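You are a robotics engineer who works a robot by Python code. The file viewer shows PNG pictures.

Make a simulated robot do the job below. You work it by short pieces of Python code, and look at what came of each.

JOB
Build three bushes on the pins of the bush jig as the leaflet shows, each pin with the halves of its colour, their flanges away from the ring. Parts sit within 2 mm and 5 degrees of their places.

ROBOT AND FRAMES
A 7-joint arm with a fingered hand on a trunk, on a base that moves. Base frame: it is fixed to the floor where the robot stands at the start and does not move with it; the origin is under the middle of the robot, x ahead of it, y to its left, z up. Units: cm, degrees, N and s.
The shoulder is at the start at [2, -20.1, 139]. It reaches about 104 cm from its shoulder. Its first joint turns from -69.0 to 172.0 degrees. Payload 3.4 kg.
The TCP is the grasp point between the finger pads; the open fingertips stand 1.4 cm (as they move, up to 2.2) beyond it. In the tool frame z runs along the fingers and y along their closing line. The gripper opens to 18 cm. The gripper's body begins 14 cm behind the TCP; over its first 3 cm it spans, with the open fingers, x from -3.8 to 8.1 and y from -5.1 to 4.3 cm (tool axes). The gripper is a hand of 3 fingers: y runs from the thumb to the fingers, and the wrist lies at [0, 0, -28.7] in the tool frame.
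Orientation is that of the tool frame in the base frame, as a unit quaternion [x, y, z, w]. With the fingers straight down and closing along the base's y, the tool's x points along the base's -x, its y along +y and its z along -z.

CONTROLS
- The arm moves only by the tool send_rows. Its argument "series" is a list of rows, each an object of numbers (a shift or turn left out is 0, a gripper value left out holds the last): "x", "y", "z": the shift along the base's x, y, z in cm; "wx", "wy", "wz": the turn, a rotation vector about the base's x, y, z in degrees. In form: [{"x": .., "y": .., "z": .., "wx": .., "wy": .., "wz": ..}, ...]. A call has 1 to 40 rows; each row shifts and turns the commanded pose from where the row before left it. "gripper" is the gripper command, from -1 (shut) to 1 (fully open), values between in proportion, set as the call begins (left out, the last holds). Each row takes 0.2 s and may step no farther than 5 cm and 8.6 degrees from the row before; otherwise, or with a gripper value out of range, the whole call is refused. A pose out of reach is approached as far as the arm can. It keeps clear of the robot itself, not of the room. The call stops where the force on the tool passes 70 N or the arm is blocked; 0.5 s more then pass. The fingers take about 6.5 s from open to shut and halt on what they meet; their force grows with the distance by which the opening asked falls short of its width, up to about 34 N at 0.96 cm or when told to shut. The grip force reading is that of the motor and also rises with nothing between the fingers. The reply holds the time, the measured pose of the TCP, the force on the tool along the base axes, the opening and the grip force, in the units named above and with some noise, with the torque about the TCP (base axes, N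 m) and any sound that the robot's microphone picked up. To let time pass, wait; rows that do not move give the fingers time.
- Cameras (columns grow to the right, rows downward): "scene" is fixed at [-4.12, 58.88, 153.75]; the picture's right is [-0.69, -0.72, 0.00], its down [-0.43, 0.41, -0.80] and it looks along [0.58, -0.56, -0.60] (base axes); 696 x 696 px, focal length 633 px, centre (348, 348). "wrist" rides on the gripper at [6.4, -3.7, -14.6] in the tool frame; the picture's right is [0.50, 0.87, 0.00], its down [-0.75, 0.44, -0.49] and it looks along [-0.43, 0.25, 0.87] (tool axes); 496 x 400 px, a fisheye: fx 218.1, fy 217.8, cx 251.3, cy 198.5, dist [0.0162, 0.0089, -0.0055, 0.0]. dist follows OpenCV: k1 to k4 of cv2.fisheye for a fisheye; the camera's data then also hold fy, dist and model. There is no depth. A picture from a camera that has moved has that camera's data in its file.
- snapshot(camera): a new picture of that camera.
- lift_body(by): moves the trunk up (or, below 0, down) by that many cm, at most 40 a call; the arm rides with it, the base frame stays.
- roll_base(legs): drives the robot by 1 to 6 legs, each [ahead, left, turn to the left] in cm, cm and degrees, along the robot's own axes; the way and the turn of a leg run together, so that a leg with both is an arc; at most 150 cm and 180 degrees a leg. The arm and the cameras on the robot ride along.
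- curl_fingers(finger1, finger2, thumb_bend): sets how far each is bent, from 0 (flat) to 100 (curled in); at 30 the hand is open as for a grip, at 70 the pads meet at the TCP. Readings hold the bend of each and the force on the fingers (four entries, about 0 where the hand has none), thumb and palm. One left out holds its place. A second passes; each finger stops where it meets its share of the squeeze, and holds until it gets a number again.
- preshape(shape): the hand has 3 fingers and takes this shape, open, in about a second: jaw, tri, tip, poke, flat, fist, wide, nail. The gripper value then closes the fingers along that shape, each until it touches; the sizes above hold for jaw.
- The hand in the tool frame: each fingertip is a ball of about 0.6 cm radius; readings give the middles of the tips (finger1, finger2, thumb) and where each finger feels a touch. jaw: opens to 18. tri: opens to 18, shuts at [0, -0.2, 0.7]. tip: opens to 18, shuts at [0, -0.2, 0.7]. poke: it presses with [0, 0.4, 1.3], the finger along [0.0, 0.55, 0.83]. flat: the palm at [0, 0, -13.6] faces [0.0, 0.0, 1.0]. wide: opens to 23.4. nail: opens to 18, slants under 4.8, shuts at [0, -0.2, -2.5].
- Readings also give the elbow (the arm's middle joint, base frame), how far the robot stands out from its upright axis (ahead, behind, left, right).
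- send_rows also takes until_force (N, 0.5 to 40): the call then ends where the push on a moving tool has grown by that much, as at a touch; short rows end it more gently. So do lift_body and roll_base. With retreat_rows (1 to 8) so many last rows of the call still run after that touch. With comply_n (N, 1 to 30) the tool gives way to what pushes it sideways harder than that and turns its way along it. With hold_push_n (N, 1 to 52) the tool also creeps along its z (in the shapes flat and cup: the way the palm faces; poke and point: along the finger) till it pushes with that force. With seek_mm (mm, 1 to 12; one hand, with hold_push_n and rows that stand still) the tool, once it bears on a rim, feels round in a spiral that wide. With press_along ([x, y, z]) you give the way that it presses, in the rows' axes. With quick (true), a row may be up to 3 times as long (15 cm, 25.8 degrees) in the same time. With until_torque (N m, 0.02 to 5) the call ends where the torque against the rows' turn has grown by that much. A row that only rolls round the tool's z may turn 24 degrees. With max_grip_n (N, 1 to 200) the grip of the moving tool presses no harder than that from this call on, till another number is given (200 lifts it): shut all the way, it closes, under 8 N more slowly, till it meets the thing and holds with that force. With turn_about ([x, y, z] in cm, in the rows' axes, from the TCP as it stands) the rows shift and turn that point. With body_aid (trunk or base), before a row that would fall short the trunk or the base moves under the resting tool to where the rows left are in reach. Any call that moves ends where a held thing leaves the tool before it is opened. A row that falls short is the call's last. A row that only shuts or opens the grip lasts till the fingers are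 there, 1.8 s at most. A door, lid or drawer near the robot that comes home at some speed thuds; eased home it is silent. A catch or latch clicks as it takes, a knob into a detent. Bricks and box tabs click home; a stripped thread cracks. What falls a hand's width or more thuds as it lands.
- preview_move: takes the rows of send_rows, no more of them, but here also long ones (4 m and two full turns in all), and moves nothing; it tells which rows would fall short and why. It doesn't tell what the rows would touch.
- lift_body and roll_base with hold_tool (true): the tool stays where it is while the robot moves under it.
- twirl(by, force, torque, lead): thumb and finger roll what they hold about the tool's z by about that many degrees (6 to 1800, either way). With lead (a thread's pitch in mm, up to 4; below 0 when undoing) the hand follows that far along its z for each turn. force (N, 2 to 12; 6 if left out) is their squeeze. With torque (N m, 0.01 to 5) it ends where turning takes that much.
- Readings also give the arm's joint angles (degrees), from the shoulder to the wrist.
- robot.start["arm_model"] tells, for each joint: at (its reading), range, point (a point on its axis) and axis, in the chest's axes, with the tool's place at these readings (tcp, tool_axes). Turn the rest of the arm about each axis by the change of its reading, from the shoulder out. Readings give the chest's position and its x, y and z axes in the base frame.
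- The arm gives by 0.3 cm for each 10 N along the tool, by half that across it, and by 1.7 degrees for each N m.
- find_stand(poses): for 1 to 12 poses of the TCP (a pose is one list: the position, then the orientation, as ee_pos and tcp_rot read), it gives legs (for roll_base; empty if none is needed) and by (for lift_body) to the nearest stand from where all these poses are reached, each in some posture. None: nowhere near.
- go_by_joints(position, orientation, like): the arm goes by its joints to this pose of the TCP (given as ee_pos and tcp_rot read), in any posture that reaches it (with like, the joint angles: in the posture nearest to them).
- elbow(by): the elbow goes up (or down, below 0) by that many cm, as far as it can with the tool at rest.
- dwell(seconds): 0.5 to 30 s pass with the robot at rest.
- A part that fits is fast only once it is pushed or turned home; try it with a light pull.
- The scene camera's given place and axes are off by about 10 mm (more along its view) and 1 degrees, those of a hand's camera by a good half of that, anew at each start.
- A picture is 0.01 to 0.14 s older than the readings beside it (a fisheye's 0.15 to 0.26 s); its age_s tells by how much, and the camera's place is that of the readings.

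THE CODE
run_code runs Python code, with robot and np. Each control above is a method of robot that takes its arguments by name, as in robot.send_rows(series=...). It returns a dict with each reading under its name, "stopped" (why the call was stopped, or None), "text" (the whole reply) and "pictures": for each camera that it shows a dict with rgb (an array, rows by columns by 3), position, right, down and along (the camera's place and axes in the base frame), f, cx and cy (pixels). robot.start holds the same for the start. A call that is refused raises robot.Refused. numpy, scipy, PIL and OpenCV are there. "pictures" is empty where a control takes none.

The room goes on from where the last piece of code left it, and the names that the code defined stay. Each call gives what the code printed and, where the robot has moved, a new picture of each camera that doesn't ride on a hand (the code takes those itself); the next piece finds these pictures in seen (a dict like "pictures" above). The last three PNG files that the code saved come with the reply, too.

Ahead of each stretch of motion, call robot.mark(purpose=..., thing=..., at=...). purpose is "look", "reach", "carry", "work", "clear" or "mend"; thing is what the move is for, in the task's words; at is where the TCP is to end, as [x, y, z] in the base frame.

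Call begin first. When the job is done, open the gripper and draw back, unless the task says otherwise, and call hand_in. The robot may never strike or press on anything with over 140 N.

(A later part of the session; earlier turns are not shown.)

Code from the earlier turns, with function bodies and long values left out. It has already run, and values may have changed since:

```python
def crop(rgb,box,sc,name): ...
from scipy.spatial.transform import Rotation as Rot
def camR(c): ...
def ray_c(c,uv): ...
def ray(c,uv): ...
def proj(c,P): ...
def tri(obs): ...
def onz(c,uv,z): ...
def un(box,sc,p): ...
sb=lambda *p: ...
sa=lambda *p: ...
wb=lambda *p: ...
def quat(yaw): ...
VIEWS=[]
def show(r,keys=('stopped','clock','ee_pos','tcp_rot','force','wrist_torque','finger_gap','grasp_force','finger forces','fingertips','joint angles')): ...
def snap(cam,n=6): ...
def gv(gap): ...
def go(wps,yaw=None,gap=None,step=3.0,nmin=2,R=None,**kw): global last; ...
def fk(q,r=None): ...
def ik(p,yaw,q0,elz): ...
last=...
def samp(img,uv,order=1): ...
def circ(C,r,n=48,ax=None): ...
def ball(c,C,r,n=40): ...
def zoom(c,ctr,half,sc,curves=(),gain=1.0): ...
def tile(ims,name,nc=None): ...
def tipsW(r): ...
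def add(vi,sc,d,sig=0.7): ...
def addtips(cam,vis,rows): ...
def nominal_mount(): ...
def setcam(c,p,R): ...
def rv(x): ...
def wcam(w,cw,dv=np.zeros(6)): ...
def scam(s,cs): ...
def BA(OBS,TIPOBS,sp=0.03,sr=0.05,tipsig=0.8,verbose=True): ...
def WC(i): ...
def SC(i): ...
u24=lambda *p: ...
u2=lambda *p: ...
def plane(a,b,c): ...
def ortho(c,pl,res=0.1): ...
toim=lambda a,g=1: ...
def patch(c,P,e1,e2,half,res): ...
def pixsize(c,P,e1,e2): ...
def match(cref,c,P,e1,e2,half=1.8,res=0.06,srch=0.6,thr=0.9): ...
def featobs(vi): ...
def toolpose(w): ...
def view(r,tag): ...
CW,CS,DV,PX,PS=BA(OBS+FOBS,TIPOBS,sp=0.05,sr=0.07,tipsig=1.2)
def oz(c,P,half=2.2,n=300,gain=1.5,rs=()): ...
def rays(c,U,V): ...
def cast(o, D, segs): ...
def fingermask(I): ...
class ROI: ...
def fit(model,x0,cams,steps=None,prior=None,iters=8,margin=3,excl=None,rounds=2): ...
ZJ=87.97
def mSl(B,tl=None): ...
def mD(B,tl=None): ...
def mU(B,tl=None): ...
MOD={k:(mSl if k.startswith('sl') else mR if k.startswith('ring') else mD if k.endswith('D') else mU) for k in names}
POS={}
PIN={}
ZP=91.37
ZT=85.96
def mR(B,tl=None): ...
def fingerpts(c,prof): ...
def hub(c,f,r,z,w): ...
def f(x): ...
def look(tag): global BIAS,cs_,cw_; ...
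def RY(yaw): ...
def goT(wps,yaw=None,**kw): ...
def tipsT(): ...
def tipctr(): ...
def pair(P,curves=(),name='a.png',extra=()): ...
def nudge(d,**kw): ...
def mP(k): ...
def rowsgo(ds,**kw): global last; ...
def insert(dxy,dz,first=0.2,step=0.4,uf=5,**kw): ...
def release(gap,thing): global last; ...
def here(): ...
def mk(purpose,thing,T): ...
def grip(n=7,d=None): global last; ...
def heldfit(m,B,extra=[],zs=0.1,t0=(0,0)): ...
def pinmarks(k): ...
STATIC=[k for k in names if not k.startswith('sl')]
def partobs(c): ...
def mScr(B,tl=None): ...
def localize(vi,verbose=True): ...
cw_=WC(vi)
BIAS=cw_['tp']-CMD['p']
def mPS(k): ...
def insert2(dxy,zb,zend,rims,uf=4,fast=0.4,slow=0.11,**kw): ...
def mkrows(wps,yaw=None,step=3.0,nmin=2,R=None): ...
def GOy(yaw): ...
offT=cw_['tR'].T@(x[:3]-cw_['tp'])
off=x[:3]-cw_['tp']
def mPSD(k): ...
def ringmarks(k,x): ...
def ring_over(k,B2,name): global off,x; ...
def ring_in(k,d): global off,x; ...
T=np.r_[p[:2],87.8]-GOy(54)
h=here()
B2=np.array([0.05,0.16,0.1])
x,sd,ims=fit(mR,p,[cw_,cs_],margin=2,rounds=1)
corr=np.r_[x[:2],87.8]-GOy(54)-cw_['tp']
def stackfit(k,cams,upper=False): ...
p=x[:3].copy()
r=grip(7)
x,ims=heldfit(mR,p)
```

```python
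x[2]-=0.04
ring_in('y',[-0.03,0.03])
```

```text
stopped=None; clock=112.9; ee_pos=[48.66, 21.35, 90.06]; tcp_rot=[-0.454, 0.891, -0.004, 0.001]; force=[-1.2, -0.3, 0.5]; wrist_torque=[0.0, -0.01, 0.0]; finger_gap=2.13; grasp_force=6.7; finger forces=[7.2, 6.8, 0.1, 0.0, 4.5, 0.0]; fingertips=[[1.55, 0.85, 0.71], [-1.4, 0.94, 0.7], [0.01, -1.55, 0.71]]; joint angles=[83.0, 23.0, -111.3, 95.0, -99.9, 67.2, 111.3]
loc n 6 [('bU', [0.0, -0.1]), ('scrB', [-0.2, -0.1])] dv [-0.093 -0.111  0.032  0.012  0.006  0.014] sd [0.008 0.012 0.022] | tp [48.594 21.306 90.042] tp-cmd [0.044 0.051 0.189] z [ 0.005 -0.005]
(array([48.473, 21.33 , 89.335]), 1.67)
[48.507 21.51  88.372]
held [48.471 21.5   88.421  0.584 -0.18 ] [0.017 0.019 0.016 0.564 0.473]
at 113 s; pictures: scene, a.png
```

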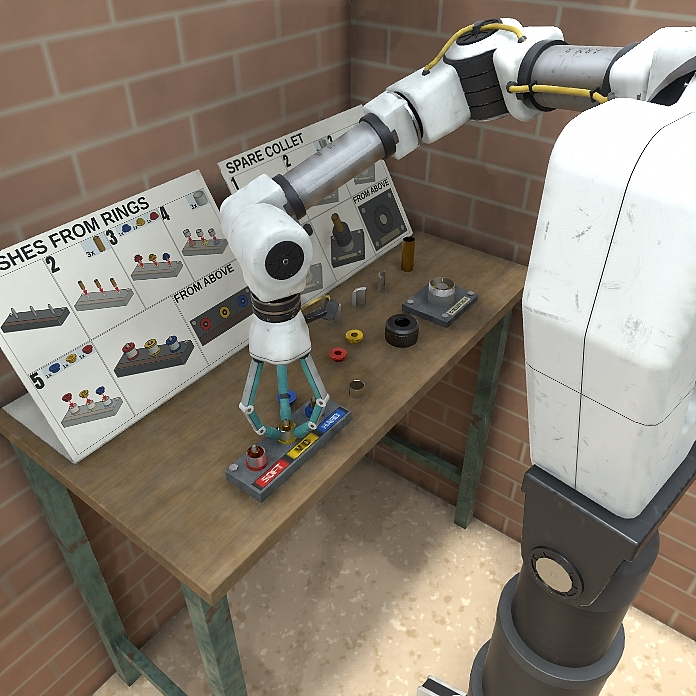

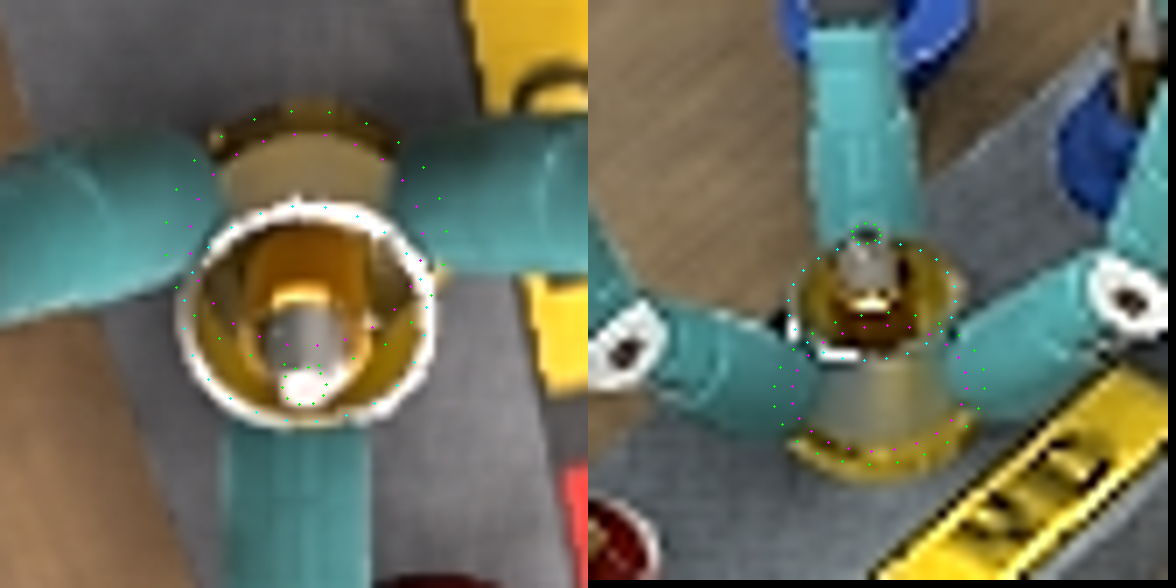

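```python
release(3.6,'ring on the yellow half')
p=POS['ring3']; T=np.r_[p[:2],87.8]-GOy(54); h=here(); mk('reach','third ring',T)
B2=np.array([0.08,-0.08,0.05])
r=goT([[h[0],h[1],95.2],[T[0],T[1],95.0],T+BIAS-B2],step=2.7); show(r)
look('at_ring3'); print(tipctr())
x,sd,ims=fit(mR,p,[cw_,cs_],margin=2,rounds=1); corr=np.r_[x[:2],87.8]-GOy(54)-cw_['tp']; print(x,sd,'corr',corr)
pair(cw_['tp']); zoom(cs_,[*PIN['y'],89],50,8,gain=1.3).save('b.png')
```

```text
stopped=None; finger_gap=3.69; force=[-0.8, 0.6, 0.8]; finger forces=[0.0, 0.0, 0.0, 0.0, 0.0, 0.0]; fingertips=[[2.11, 1.27, 0.65], [-2.06, 1.16, 0.68], [0.07, -2.39, 0.76]]
stopped=None; clock=117.3; ee_pos=[49.75, 6.1, 87.75]; tcp_rot=[-0.453, 0.892, -0.003, 0.001]; force=[-0.7, -0.2, 1.4]; wrist_torque=[-0.03, 0.0, 0.0]; finger_gap=3.69; grasp_force=0.0; finger forces=[0.0, 0.0, 0.1, 0.0, 0.1, 0.0]; fingertips=[[2.11, 1.27, 0.65], [-2.06, 1.16, 0.68], [0.07, -2.39, 0.76]]; joint angles=[83.1, 42.3, -114.7, 98.9, -101.6, 62.3, 96.7]
loc n 9 [('yU', [-0.1, 0.1]), ('rU', [-0.3, 0.0]), ('bU', [0.0, 0.0]), ('ring3', [-0.1, 0.1]), ('scrB', [0.3, 0.0])] dv [ 0.043 -0.114 -0.006 -0.023  0.019  0.091] sd [0.013 0.018 0.02 ] | tp [49.735  6.017 87.73 ] tp-cmd [ 0.059 -0.005 -0.02 ] z [ 0.004 -0.005]
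(array([49.692,  5.976, 87.034]), 2.41)
[49.684  6.057 85.946] [0.002 0.004 0.008] corr [ 0.017 -0.071  0.07 ]
at 117 s; pictures: scene, a.png, b.png
```

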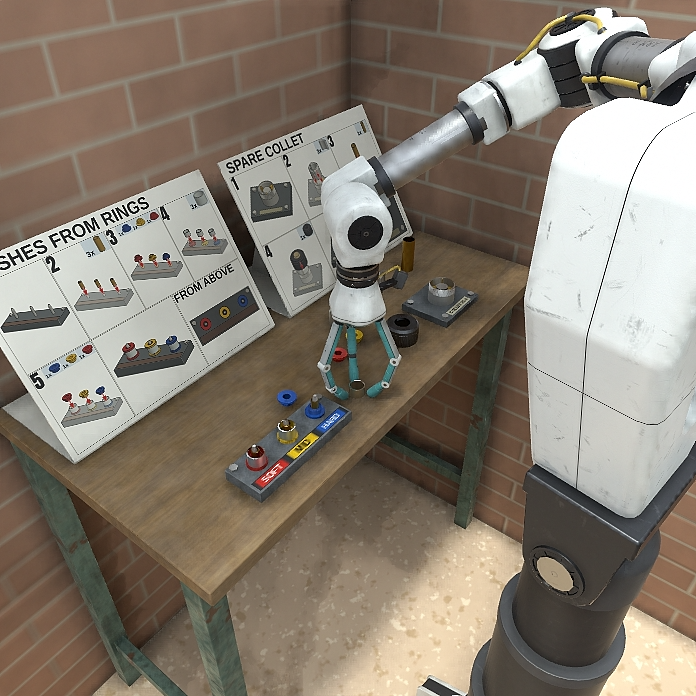

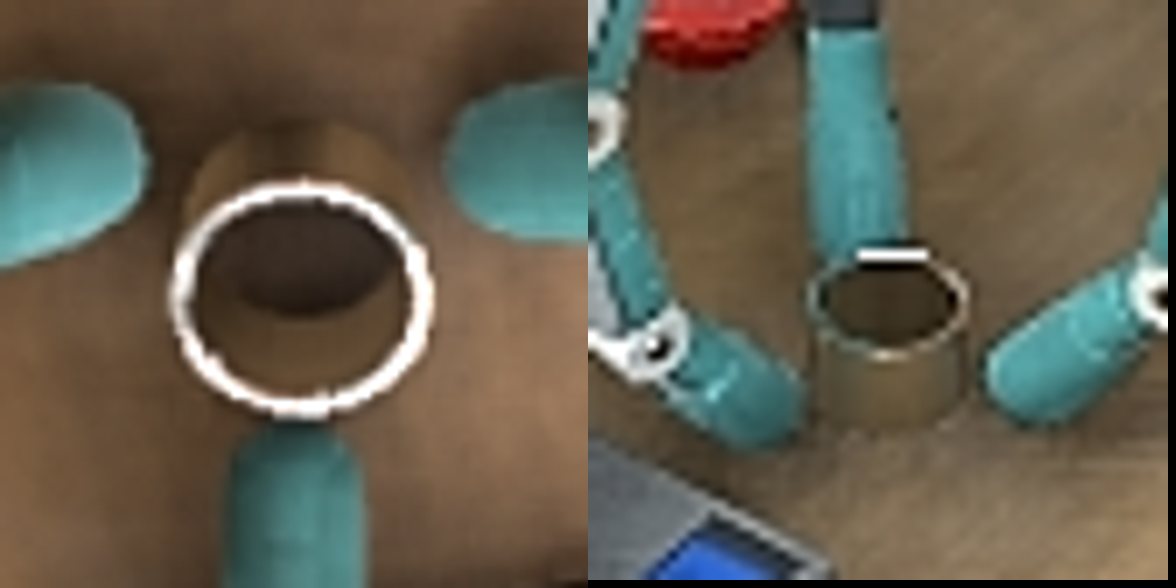

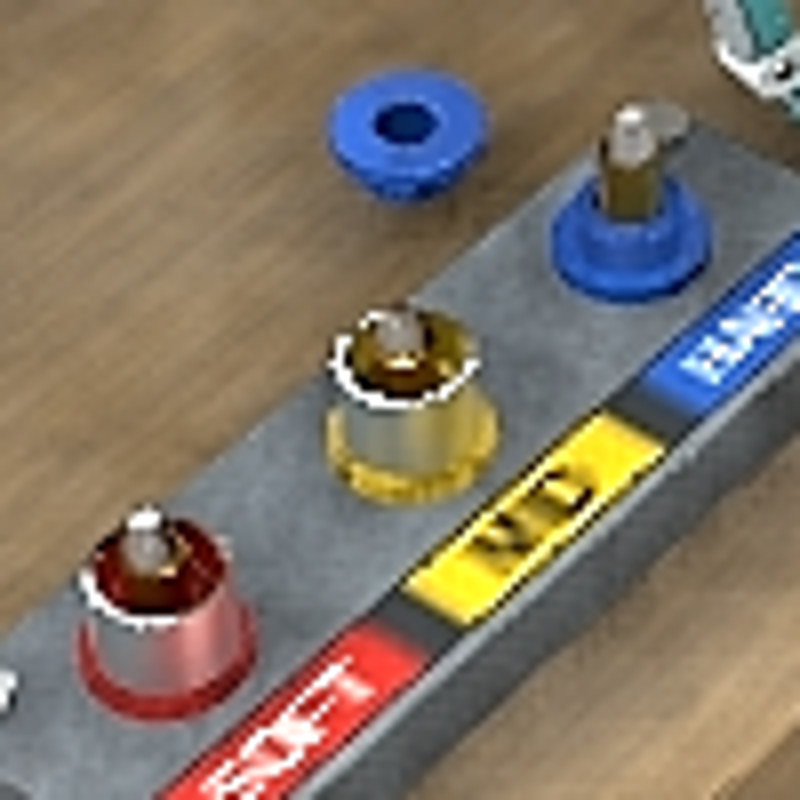

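```python
p=x[:3].copy(); STATIC.remove('ring3')
r=grip(7); show(r)
look('grip_ring3'); print(tipctr())
x,ims=heldfit(mR,p)
if min(np.array(r['finger forces'])[[0,1,4]])>4 and 1.9<r['finger_gap']<2.6 and np.hypot(*x[3:5])<5:
    ring_over('b',[0.0,-0.03,0.08],'blue')
else: pair(cw_['tp'])
```

```text
stopped=None; clock=118.7; ee_pos=[49.78, 6.09, 87.75]; tcp_rot=[-0.453, 0.892, -0.003, 0.001]; force=[-0.4, -0.3, -0.3]; wrist_torque=[-0.01, -0.02, 0.01]; finger_gap=2.25; grasp_force=5.2; finger forces=[4.4, 4.2, 0.0, 0.0, 4.6, 0.0]; fingertips=[[1.45, 0.91, 0.75], [-1.5, 0.9, 0.8], [-0.02, -1.62, 0.79]]; joint angles=[83.1, 42.4, -114.8, 98.9, -101.5, 62.2, 96.6]
loc n 9 [('yU', [-0.0, 0.1]), ('rU', [-0.2, 0.0]), ('bU', [0.0, 0.1])] dv [ 0.032 -0.103 -0.104 -0.015 -0.001  0.077] sd [0.015 0.02  0.02 ] | tp [49.758  6.017 87.64 ] tp-cmd [ 0.081 -0.005 -0.11 ] z [ 0.005 -0.005]
(array([49.715,  6.074, 86.859]), 1.69)
held [49.762  6.162 85.925 -0.137  1.166] [0.011 0.011 0.01  0.361 0.271]
[ 0.004  0.145 -1.714]
stopped=None; clock=121.5; ee_pos=[49.58, 15.02, 92.4]; tcp_rot=[-0.454, 0.891, -0.002, 0.003]; force=[0.5, -0.2, -1.3]; wrist_torque=[-0.01, 0.02, -0.02]; finger_gap=2.19; grasp_force=4.9; finger forces=[4.3, 4.0, 0.0, 0.0, 3.8, 0.1]; fingertips=[[1.45, 0.91, 0.75], [-1.5, 0.9, 0.8], [0.08, -1.7, 0.72]]; joint angles=[85.5, 32.6, -110.8, 99.9, -99.1, 67.9, 105.8]
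loc n 10 [('rU', [-0.3, -0.1]), ('scrB', [0.2, -0.1])] dv [-0.066  0.     0.048 -0.028  0.013  0.019] sd [0.014 0.016 0.022] | tp [49.504 15.058 92.495] tp-cmd [0.023 0.004 0.091] z [ 0.008 -0.001]
(array([49.508, 15.086, 91.738]), 1.72)
[49.508 15.204 90.781]
held [49.556 15.22  90.768 -0.787 -0.962] [0.015 0.012 0.008 0.495 0.362]
[49.485 15.17 ]
at 122 s; pictures: scene, a.png, b.png
```

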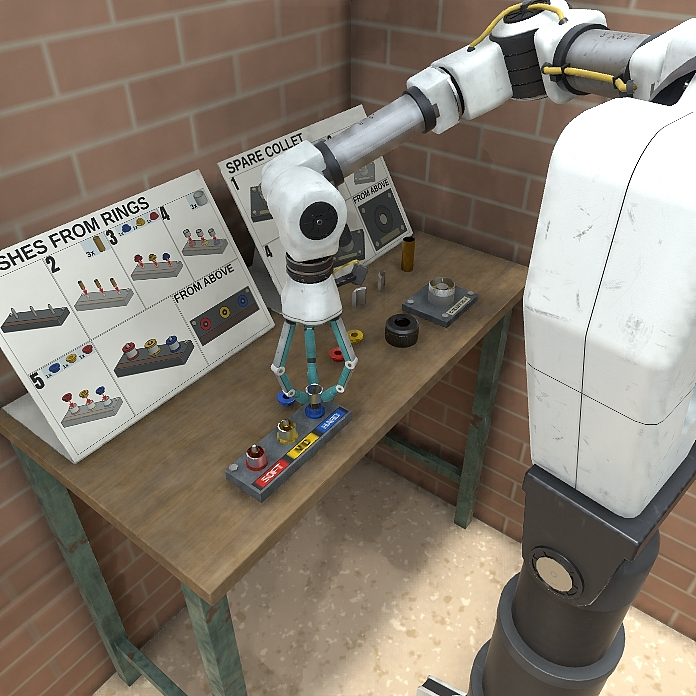

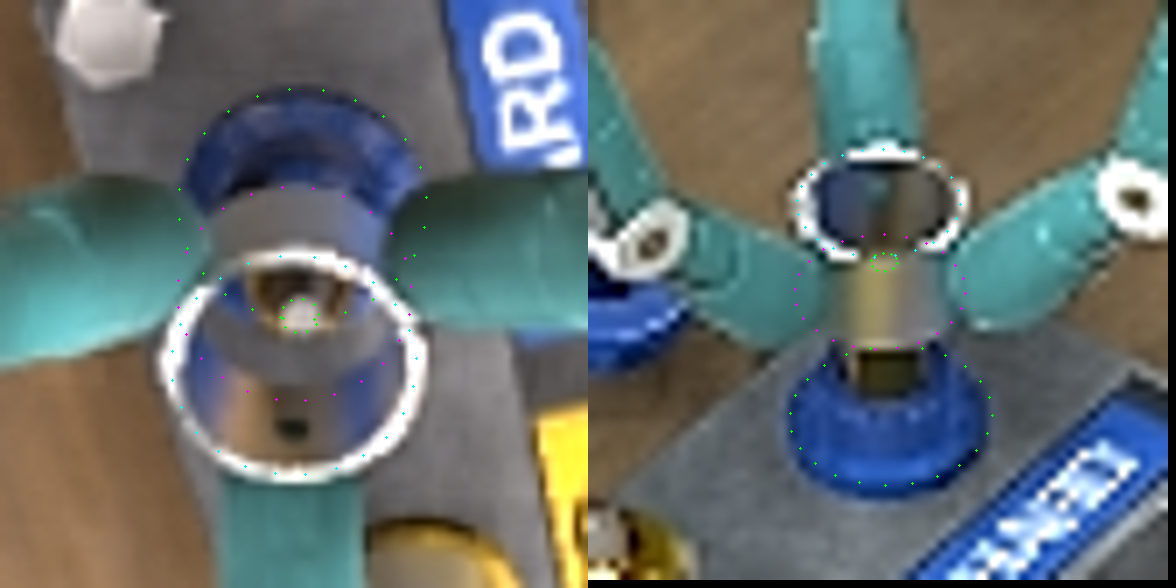

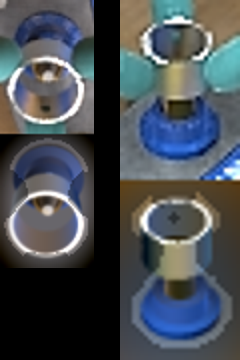

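```python
ring_in('b',[-0.05,-0.02])
```

```text
stopped=None; clock=124.2; ee_pos=[49.52, 15.09, 90.02]; tcp_rot=[-0.454, 0.891, -0.003, 0.004]; force=[0.3, -0.1, 0.9]; wrist_torque=[0.01, -0.01, 0.0]; finger_gap=2.18; grasp_force=4.6; finger forces=[4.5, 3.9, 0.0, 0.0, 4.4, 0.0]; fingertips=[[1.45, 0.91, 0.75], [-1.52, 0.77, 0.78], [0.08, -1.7, 0.72]]; joint angles=[84.1, 31.5, -112.4, 98.1, -100.2, 65.6, 105.9]
loc n 8 [('rU', [-0.1, -0.0]), ('scrB', [-0.3, 0.0])] dv [-0.006 -0.051  0.041  0.018  0.074 -0.015] sd [0.015 0.017 0.021] | tp [49.507 15.055 90.039] tp-cmd [0.076 0.02  0.133] z [ 0.008 -0.001]
(array([49.507, 15.053, 89.289]), 1.71)
[49.559 15.217 88.312]
held [49.509 15.166 88.356  1.051  0.44 ] [0.013 0.013 0.008 0.432 0.404]
at 124 s; pictures: scene, a.png
```

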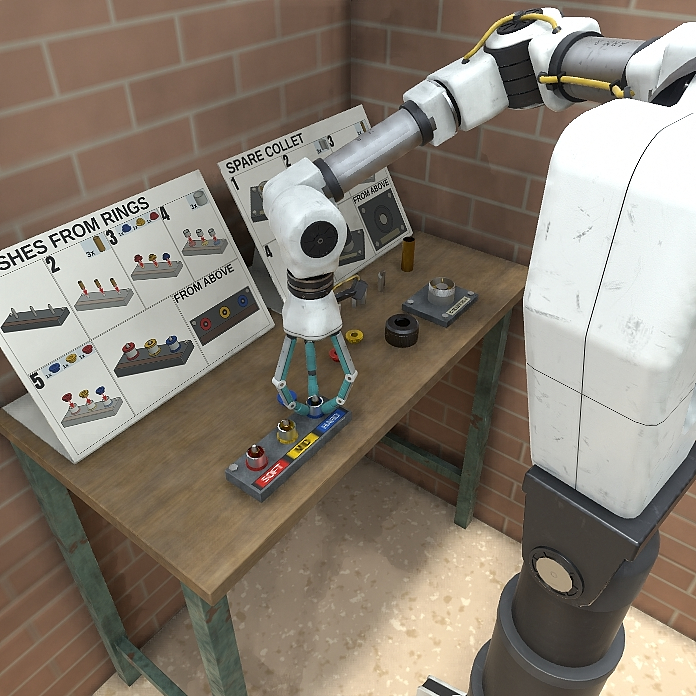

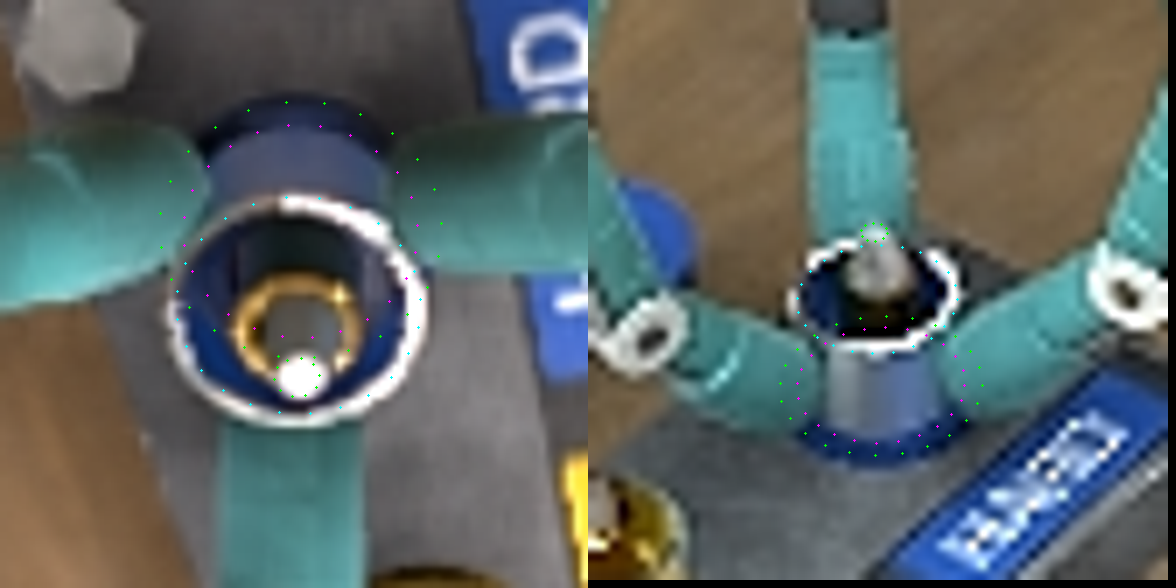

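```python
print(last['text'])
for i,v in enumerate(VIEWS):
    if v['tag'].startswith('grip'): print(i,v['tag'],{k:x_ for k,x_ in v['r'].items() if 'touch' in k or 'tips' in k})
i=[j for j,v in enumerate(VIEWS) if v['tag']=='grip_ring1'][0]; c=WC(i); s_=SC(i)
for cc,h,sc,p_ in ((c,42,7,(297,375)),(s_,29,10,(881-588,274))):
    uv=np.round(proj(cc,c['tp']))-h+np.array(p_)/sc-0.5
    zs=np.arange(86.5,87.6,0.02); d=[np.linalg.norm(onz(cc,uv,z)[:2]-[42.015,34.67]) for z in zs]; print(zs[np.argmin(np.abs(np.array(d)-1.12))])
```

```text
clock: 124.2
ee_pos: [49.52, 15.09, 90.02]
tcp_rot: [-0.454, 0.891, -0.003, 0.004]
force: [0.3, -0.1, 0.9]
wrist_torque: [0.01, -0.01, 0.0]
finger_gap: 2.18
grasp_force: 4.6
shape: jaw
bend: [65.0, 65.0, 65.0]
finger forces: [4.5, 3.9, 0.0, 0.0, 4.4, 0.0]
fingertips: [[1.45, 0.91, 0.75], [-1.52, 0.77, 0.78], [0.08, -1.7, 0.72]]
touch: [[1.14, 0.69, 0.75], [-1.01, 0.69, 0.71], [-0.01, -1.3, 0.65]]
joint angles: [84.1, 31.5, -112.4, 98.1, -100.2, 65.6, 105.9]
elbow: [40.98, -15.87, 134.07]
joints allow a turn about the tool's z of: [70.0, -270.0]
trunk travel left (down, up): [-49.6, 4.6]
robot x, y, heading: [4.96, 22.26, -0.2]
stands out: [55.6, 28.5, 26.0, 46.2]
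chest position: [5.54, 21.57, 139.01]
chest axes: [[1.0, -0.0031, -0.0043], [0.0032, 1.0, 0.0034], [0.0043, -0.0034, 1.0]]
6 grip_sl3 {'fingertips': [[0.87, 0.57, 0.75], [-0.91, 0.58, 0.77], [0.03, -0.81, 0.7]], 'touch': [[0.6, 0.39, 0.74], [-0.63, 0.35, 0.75], [0.01, -0.36, 0.73]]}
10 grip_sl2 {'fingertips': [[0.82, 0.5, 0.81], [-0.98, 0.53, 0.7], [0.03, -0.82, 0.68]], 'touch': [[0.45, 0.26, 0.77], [-0.63, 0.32, 0.69], [-0.02, -0.5, 0.71]]}
14 grip_sl1 {'fingertips': [[0.81, 0.51, 0.64], [-0.82, 0.54, 0.7], [0.02, -0.97, 0.53]], 'touch': [[0.5, 0.22, 0.71], [-0.56, 0.34, 0.61], [-0.01, -0.56, 0.62]]}
18 grip_yD {'fingertips': [[1.34, 0.74, 0.71], [-1.41, 0.9, 0.69], [-0.06, -1.27, 0.72]], 'touch': [[1.22, 0.61, 1.07], [-1.2, 0.77, 1.21], [0.07, -0.97, 0.81]]}
22 grip_bD {'fingertips': [[1.31, 0.84, 0.76], [-1.41, 0.91, 0.75], [0.01, -1.27, 0.69]], 'touch': [[1.08, 0.71, 1.12], [-1.22, 0.9, 1.12], [0.0, -0.87, 0.78]]}
26 grip_rD {'fingertips': [[1.29, 0.75, 0.66], [-1.45, 0.91, 0.72], [0.05, -1.3, 0.7]], 'touch': [[1.18, 0.59, 1.09], [-1.21, 0.97, 1.04], [-0.06, -0.93, 0.69]]}
30 grip_ring1 {'fingertips': [[1.53, 0.93, 0.69], [-1.5, 0.82, 0.71], [0.02, -1.5, 0.68]], 'touch': [[1.21, 0.85, 0.68], [-1.09, 0.62, 0.69], [-0.02, -1.06, 0.64]]}
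34 grip_ring2 {'fingertips': [[1.55, 0.85, 0.71], [-1.4, 0.94, 0.7], [-0.11, -1.58, 0.62]], 'touch': [[1.05, 0.69, 0.7], [-1.14, 0.69, 0.7], [-0.04, -0.98, 0.54]]}
38 grip_ring3 {'fingertips': [[1.45, 0.91, 0.75], [-1.5, 0.9, 0.8], [-0.02, -1.62, 0.79]], 'touch': [[0.9, 0.69, 0.71], [-1.11, 0.68, 0.73], [-0.01, -1.24, 0.68]]}
87.03999999999989
87.07999999999988
at 124 s; pictures: none, as the robot has not moved
```

```python
def mD(B,tl=None): return [(B,tl,1.535,1.535,0.64,0,0.33),(B,tl,1.045,1.045,0.64,0.33,1.21)]
def mU(B,tl=None): return [(B,tl,1.045,1.045,0.64,0,0.88),(B,tl,1.535,1.535,0.64,0.88,1.21)]
for k in ('bU','rU','yU'): MOD[k]=mU
release(3.6,'ring on the blue half')
p=POS['bU']; T=np.r_[p[:2],87.78]-GOy(90); h=here(); mk('reach','upper blue half',T)
B2=np.array([0.14,0.08,0.03]); ROTW=[0.08,0.72]
r=goT([[h[0],h[1],95.0],[T[0],T[1],95.0],T+BIAS-B2],yaw=90,gap=4.1,step=2.2); show(r)
look('at_bU'); print(tipctr())
x,sd,ims=fit(mU,p,[cw_,cs_],margin=2,rounds=1); corr=np.r_[x[:2],x[2]+1.045+0.72]-GOy(90)-cw_['tp']; print(x,sd,'corr',corr)
IM=[]
for k in 'by': IM+=stackfit(k,[cw_,cs_])[1]
pair(cw_['tp'],extra=IM); crop(cw_['rgb'],(0,0,496,400),2,'c.png')
```

```text
stopped=None; finger_gap=3.49; force=[-0.2, 0.1, -0.4]; finger forces=[0.0, 0.0, 0.0, 0.2, 0.0, 0.1]; fingertips=[[2.07, 1.19, 0.68], [-2.12, 1.15, 0.65], [0.01, -2.38, 0.77]]
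stopped=None; clock=128.4; ee_pos=[56.13, 15.39, 87.81]; tcp_rot=[0.707, -0.707, 0.002, 0.0]; force=[0.3, 0.4, 0.6]; wrist_torque=[0.01, 0.0, -0.02]; finger_gap=4.09; grasp_force=0.1; finger forces=[0.0, 0.0, 0.0, 0.0, 0.1, 0.0]; fingertips=[[2.22, 1.31, 0.7], [-2.43, 1.42, 0.68], [-0.02, -2.78, 0.86]]; joint angles=[81.9, 27.1, -112.1, 83.3, -95.2, 63.7, 58.7]
loc n 1 [('bU', [0.1, -0.0]), ('scrB', [-0.1, -0.3])] dv [ 0.133 -0.038 -0.004  0.024  0.014 -0.005] sd [0.029 0.028 0.043] | tp [56.133 15.31  87.808] tp-cmd [ 0.196 -0.037  0.058] z [ 0.003 -0.001]
(array([56.192, 15.448, 87.062]), 2.73)
[55.956 15.498 85.933] [0.003 0.004 0.009] corr [-0.057  0.137 -0.11 ]
b offsets [-0.02 -0.    0.06  0.02  0.04  0.03 -0.    0.05  0.11] sd [0.03 0.02 0.03 0.02 0.02 0.03 0.01 0.   0.01]
y offsets [-0.13  0.13  0.03 -0.02  0.    0.03 -0.04 -0.    0.09] sd [0.02 0.02 0.02 0.02 0.02 0.02 0.01 0.01 0.01]
at 128 s; pictures: scene, a.png, b.png, c.png
```

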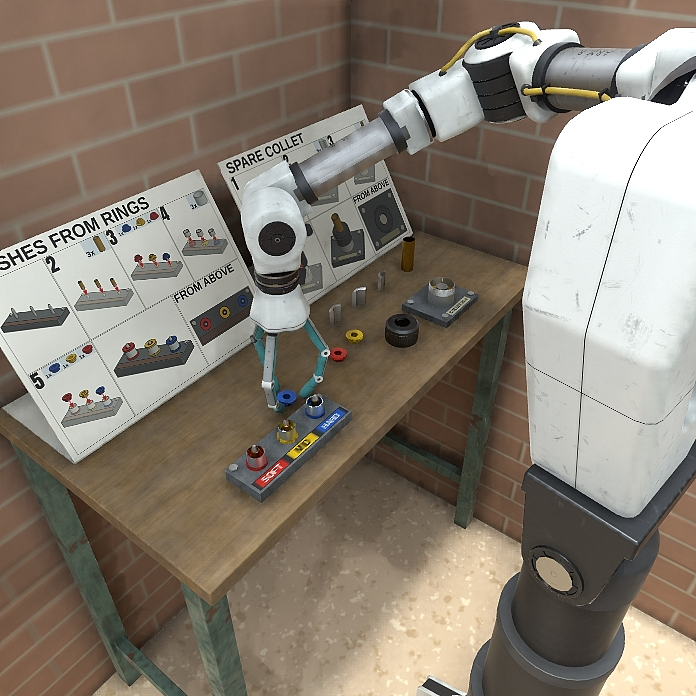

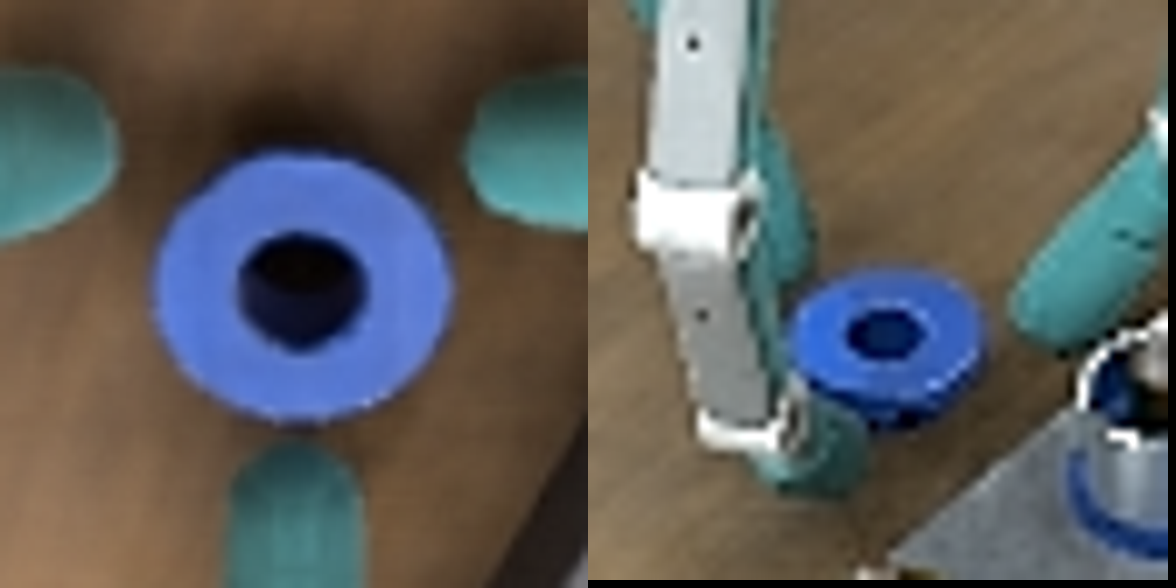

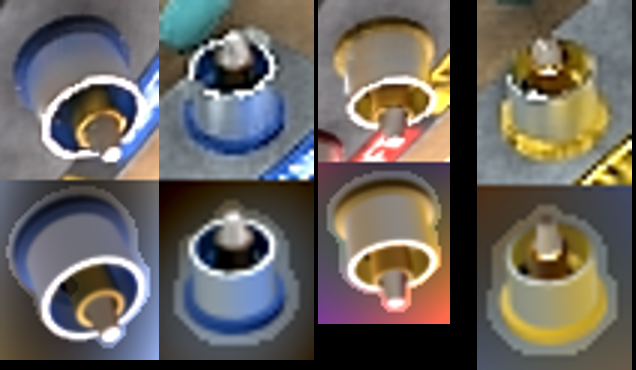

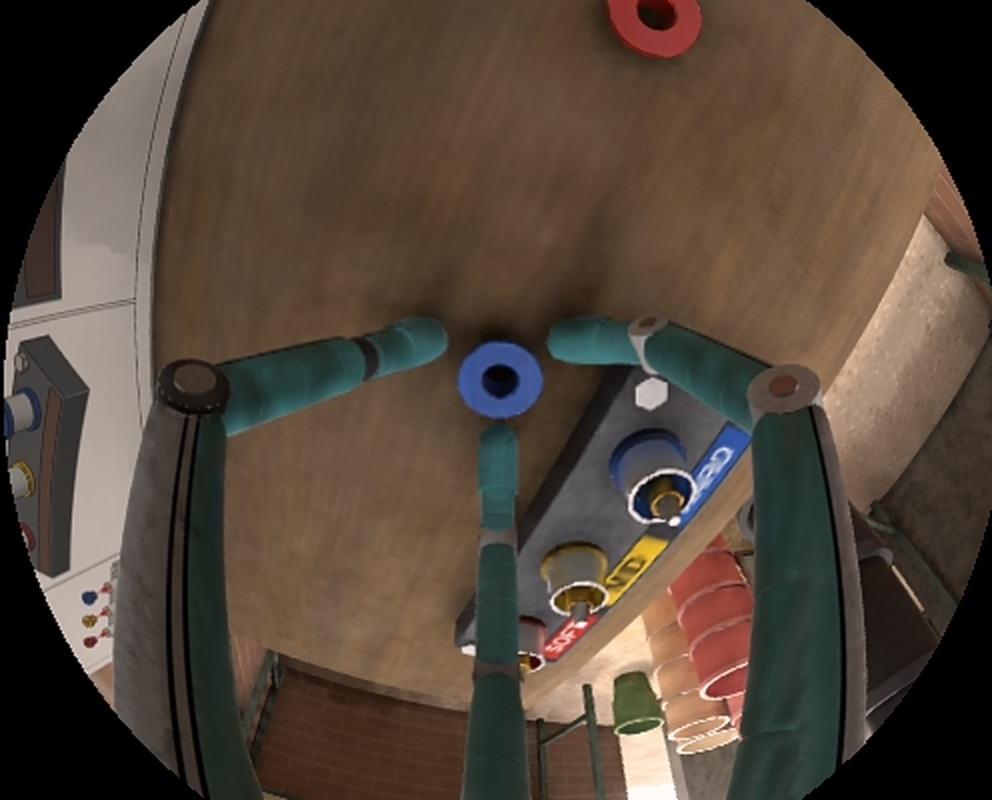

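```python
p=x[:3].copy(); STATIC.remove('bU')
r=grip(7,[-0.08,0.09,-0.12]); show(r); print(r.get('touch'))
look('grip_bU'); print(tipctr())
x,ims=heldfit(mU,p)
pair(cw_['tp'])
```

```text
stopped=None; clock=129.8; ee_pos=[55.94, 15.33, 87.67]; tcp_rot=[0.707, -0.707, 0.002, 0.0]; force=[-0.4, 0.1, -0.1]; wrist_torque=[-0.03, 0.0, 0.0]; finger_gap=2.48; grasp_force=6.3; finger forces=[5.9, 5.8, 0.0, 0.0, 6.1, 0.0]; fingertips=[[1.56, 0.95, 0.67], [-1.8, 1.12, 0.62], [-0.03, -1.7, 0.67]]; joint angles=[81.8, 27.0, -112.2, 83.3, -95.4, 63.6, 59.0]
[[1.23, 0.79, 0.67], [-1.31, 0.82, 0.72], [0.06, -1.28, 0.72]]
loc n 1 [] dv [ 0.11   0.034 -0.032 -0.006 -0.006 -0.021] sd [0.067 0.072 0.056] | tp [55.973 15.457 87.67 ] tp-cmd [0.116 0.019 0.04 ] z [ 0.002 -0.002]
(array([55.792, 15.619, 87.016]), 1.89)
held [55.884 15.617 86.102 -2.975  0.605] [0.011 0.012 0.012 0.499 0.453]
at 130 s; pictures: scene, a.png
```

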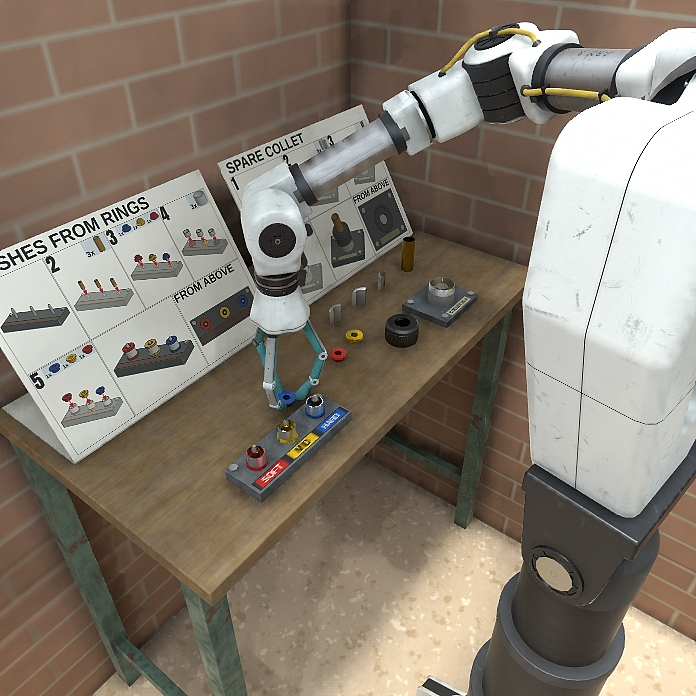

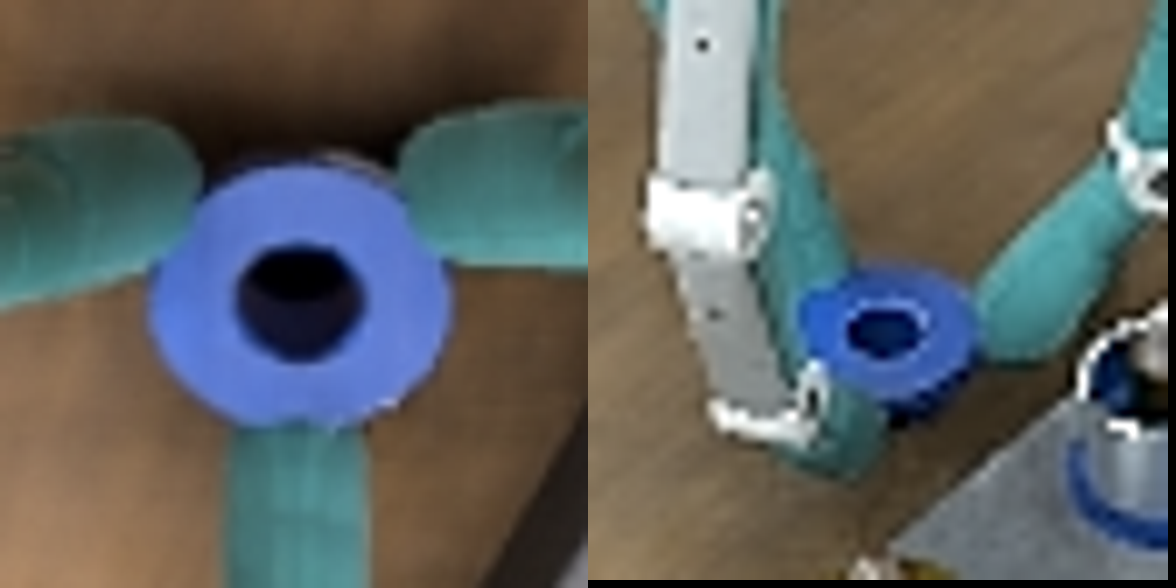

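```python
def mPSDR(k): return mPSD(k)+mR([*PIN[k],ZJ+0.41])
def upmarks(k,x):
    ax=np.r_[np.radians(x[3:5]),1]
    return [np.vstack([circ([*PIN[k],ZP],.2,10),circ([*PIN[k],ZJ+.3],1.53,24)]),circ(x[:3],1.045,24,ax),np.vstack([circ(x[:3]+1.21*ax,1.535,24,ax),circ(x[:3]+1.21*ax,.64,16,ax)])]
def up_over(k,B2,name,yaw=None,step=2.3):
    global x,offT
    offT=cw_['tR'].T@(x[:3]-cw_['tp']); off=Rot.from_quat(quat(54)).apply(offT); print(off)
    T=np.r_[PIN[k],ZP+0.35]-off; h=here(); mk('carry','upper '+name+' half into its ring',[T[0],T[1],ZJ+1.28-off[2]])
    r=goT([[h[0],h[1],95.0],[T[0],T[1],95.4],T+BIAS-np.array(B2)],yaw=yaw,step=step); show(r); print(r.get('touch'))
    look('up_over_'+k); print(tipctr())
    B=cw_['tp']+cw_['tR']@offT; print(B)
    x,ims=heldfit(mU,B,mPSDR(k),0.15)
    pair(B,upmarks(k,x),extra=ims); print(PIN[k])
ROTW=[0.25,0.95]
up_over('b',[0.0,-0.06,0.12],'blue',yaw=54)
```

```text
[ 0.022  0.186 -1.568]
stopped=None; clock=132.3; ee_pos=[49.57, 14.98, 93.17]; tcp_rot=[-0.454, 0.891, -0.004, 0.002]; force=[0.4, -0.1, -0.2]; wrist_torque=[-0.01, -0.03, 0.01]; finger_gap=2.53; grasp_force=5.0; finger forces=[5.7, 5.8, 0.0, 0.0, 5.8, 0.0]; fingertips=[[1.69, 0.97, 0.71], [-1.76, 1.01, 0.66], [-0.03, -1.7, 0.67]]; joint angles=[87.0, 32.5, -111.5, 100.4, -97.9, 68.0, 106.0]
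[[1.27, 0.75, 0.69], [-1.4, 0.8, 0.65], [-0.01, -1.35, 0.67]]
loc n 12 [('rU', [-0.2, -0.2]), ('scrB', [-0.1, -0.2])] dv [-0.033 -0.002  0.157  0.039  0.048  0.003] sd [0.014 0.017 0.025] | tp [49.526 15.048 93.335] tp-cmd [0.063 0.004 0.167] z [ 0.007 -0.003]
(array([49.397, 15.198, 92.654]), 1.9)
[49.559 15.228 91.767]
held [49.539 15.273 91.706 -4.065 -0.32 ] [0.015 0.014 0.017 0.681 0.497]
[49.485 15.17 ]
at 132 s; pictures: scene, a.png, b.png
```

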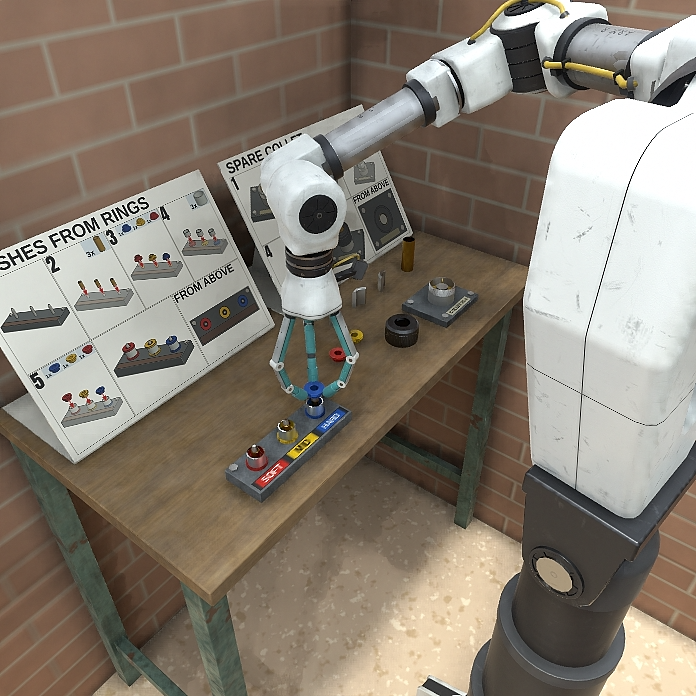

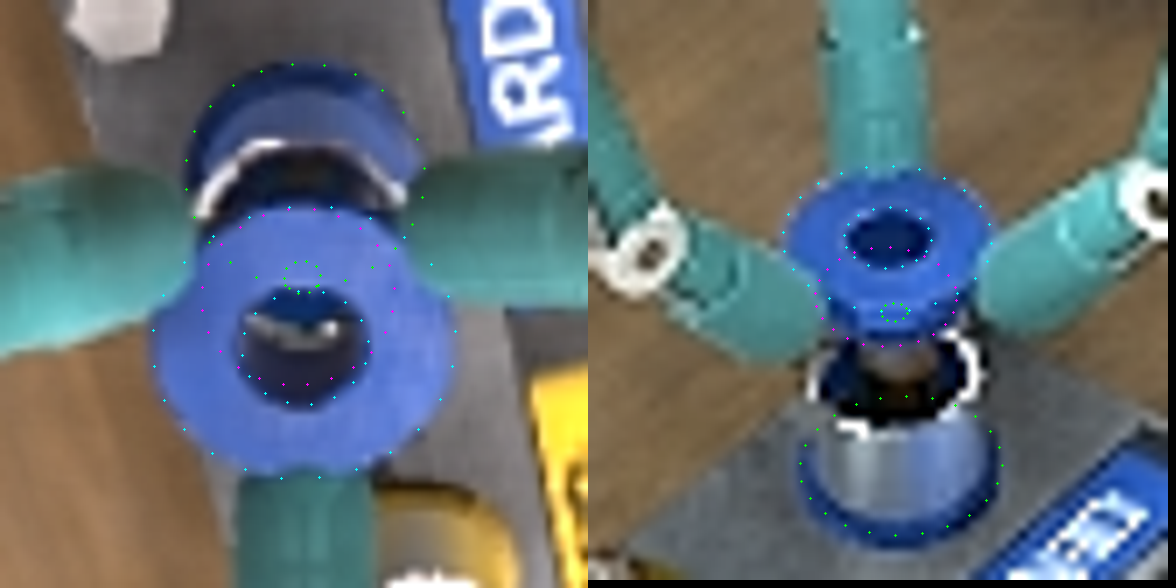

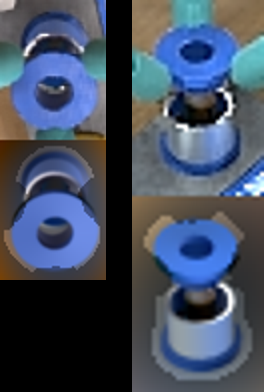

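```python
def up_in(k,d):
    global x,off
    off=x[:3]-cw_['tp']
    r=insert2(d,x[2],ZJ+1.2,[ZJ+2.5,ZJ+2.17]); show(r)
    look('up_in_'+k); print(tipctr()); B=cw_['tp']+off; print(B)
    x,ims=heldfit(mU,B,mPSDR(k),0.2)
    pair(cw_['tp'],upmarks(k,np.r_[PIN[k],ZJ+1.29,0,0])[::2])
up_in('b',[-0.03,-0.08])
```

```text
stopped=None; clock=135.4; ee_pos=[49.52, 14.93, 90.93]; tcp_rot=[-0.454, 0.891, -0.004, 0.002]; force=[0.0, 0.9, 1.8]; wrist_torque=[0.03, 0.03, 0.02]; finger_gap=2.53; grasp_force=5.4; finger forces=[5.1, 5.1, 0.1, 0.0, 4.9, 0.0]; fingertips=[[1.6, 0.96, 0.68], [-1.76, 1.09, 0.69], [-0.03, -1.7, 0.67]]; joint angles=[84.7, 31.8, -112.1, 98.8, -99.7, 66.4, 105.8]
loc n 8 [('rU', [-0.1, 0.2]), ('scrB', [-0.1, 0.1])] dv [-0.073 -0.014 -0.046  0.024  0.099  0.024] sd [0.015 0.017 0.022] | tp [49.446 14.992 90.91 ] tp-cmd [0.012 0.028 0.278] z [ 0.006 -0.003]
(array([49.37 , 15.187, 90.229]), 1.88)
[49.459 15.218 89.281]
held [49.339 15.29  89.277  2.322 -0.891] [0.013 0.009 0.007 0.512 0.356]
at 135 s; pictures: scene, a.png
```

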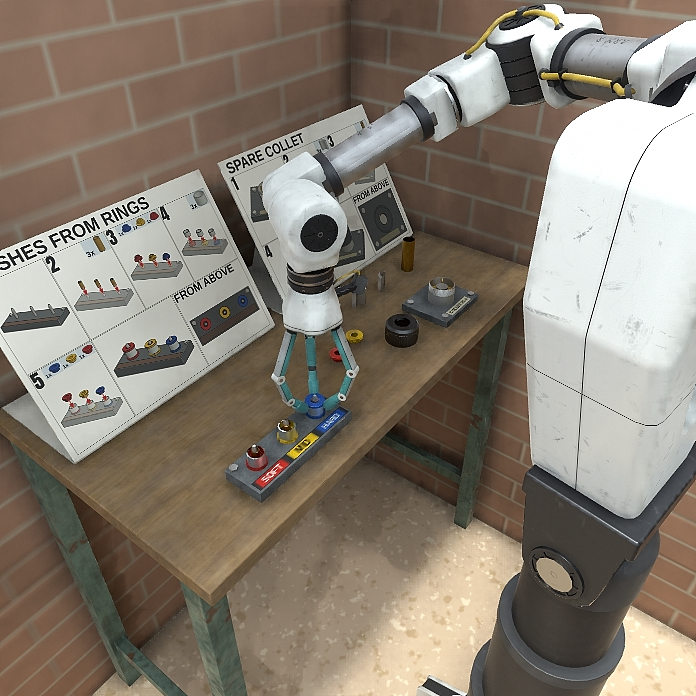

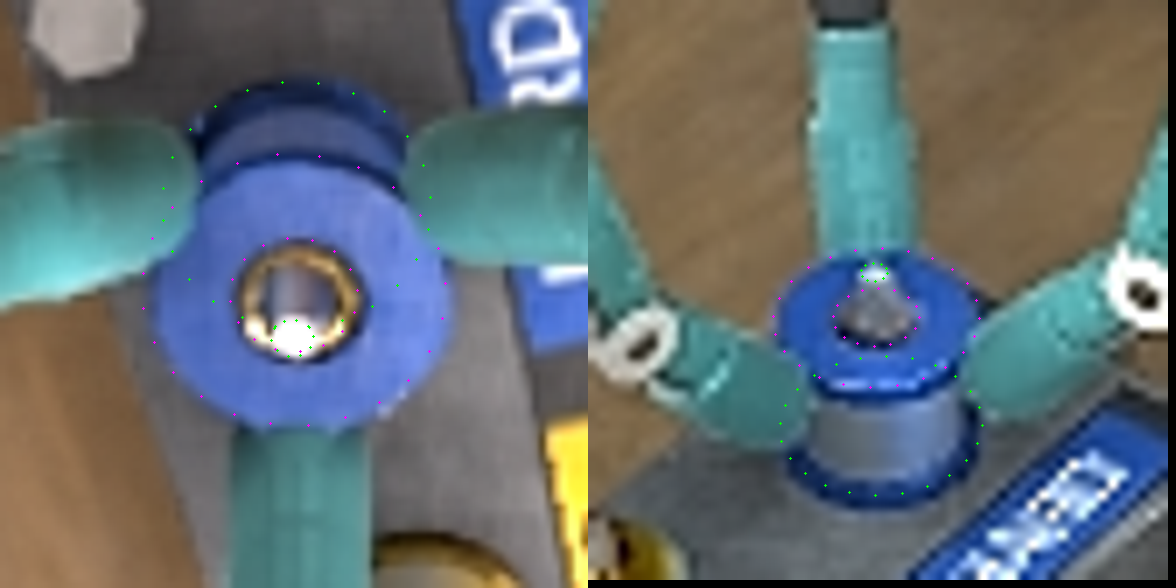

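```python
print('seg1 top',tri([(SC(0),sa(150,460)),(WC(2),u24(290,352)),(WC(3),u24(322,80))]), 'base',onz(SC(0),sa(130,572),ZT),onz(SC(0),sa(178,540),ZT))
print('seg2 base',onz(SC(0),sa(264,460),ZT),onz(SC(0),sa(325,440),ZT),'nut',PX['nut'])
ims=[]
for c in (WC(2),WC(3)):
    for z in (ZT,89.4): ims.append(oz(c,[*POS['yU'][:2],z],half=10,n=500,rs=(2.7,4,6)))
tile(ims,'a.png',2)
```

```text
seg1 top (array([66.782, -5.188, 89.024]), [0.24, 0.39, 0.46]) base [66.354 -3.894 85.96 ] [66.564 -6.143 85.96 ]
seg2 base [ 67.875 -11.214  85.96 ] [ 67.321 -13.449  85.96 ] nut [ 54.704 -10.258  89.474]
at 135 s; pictures: a.png
```

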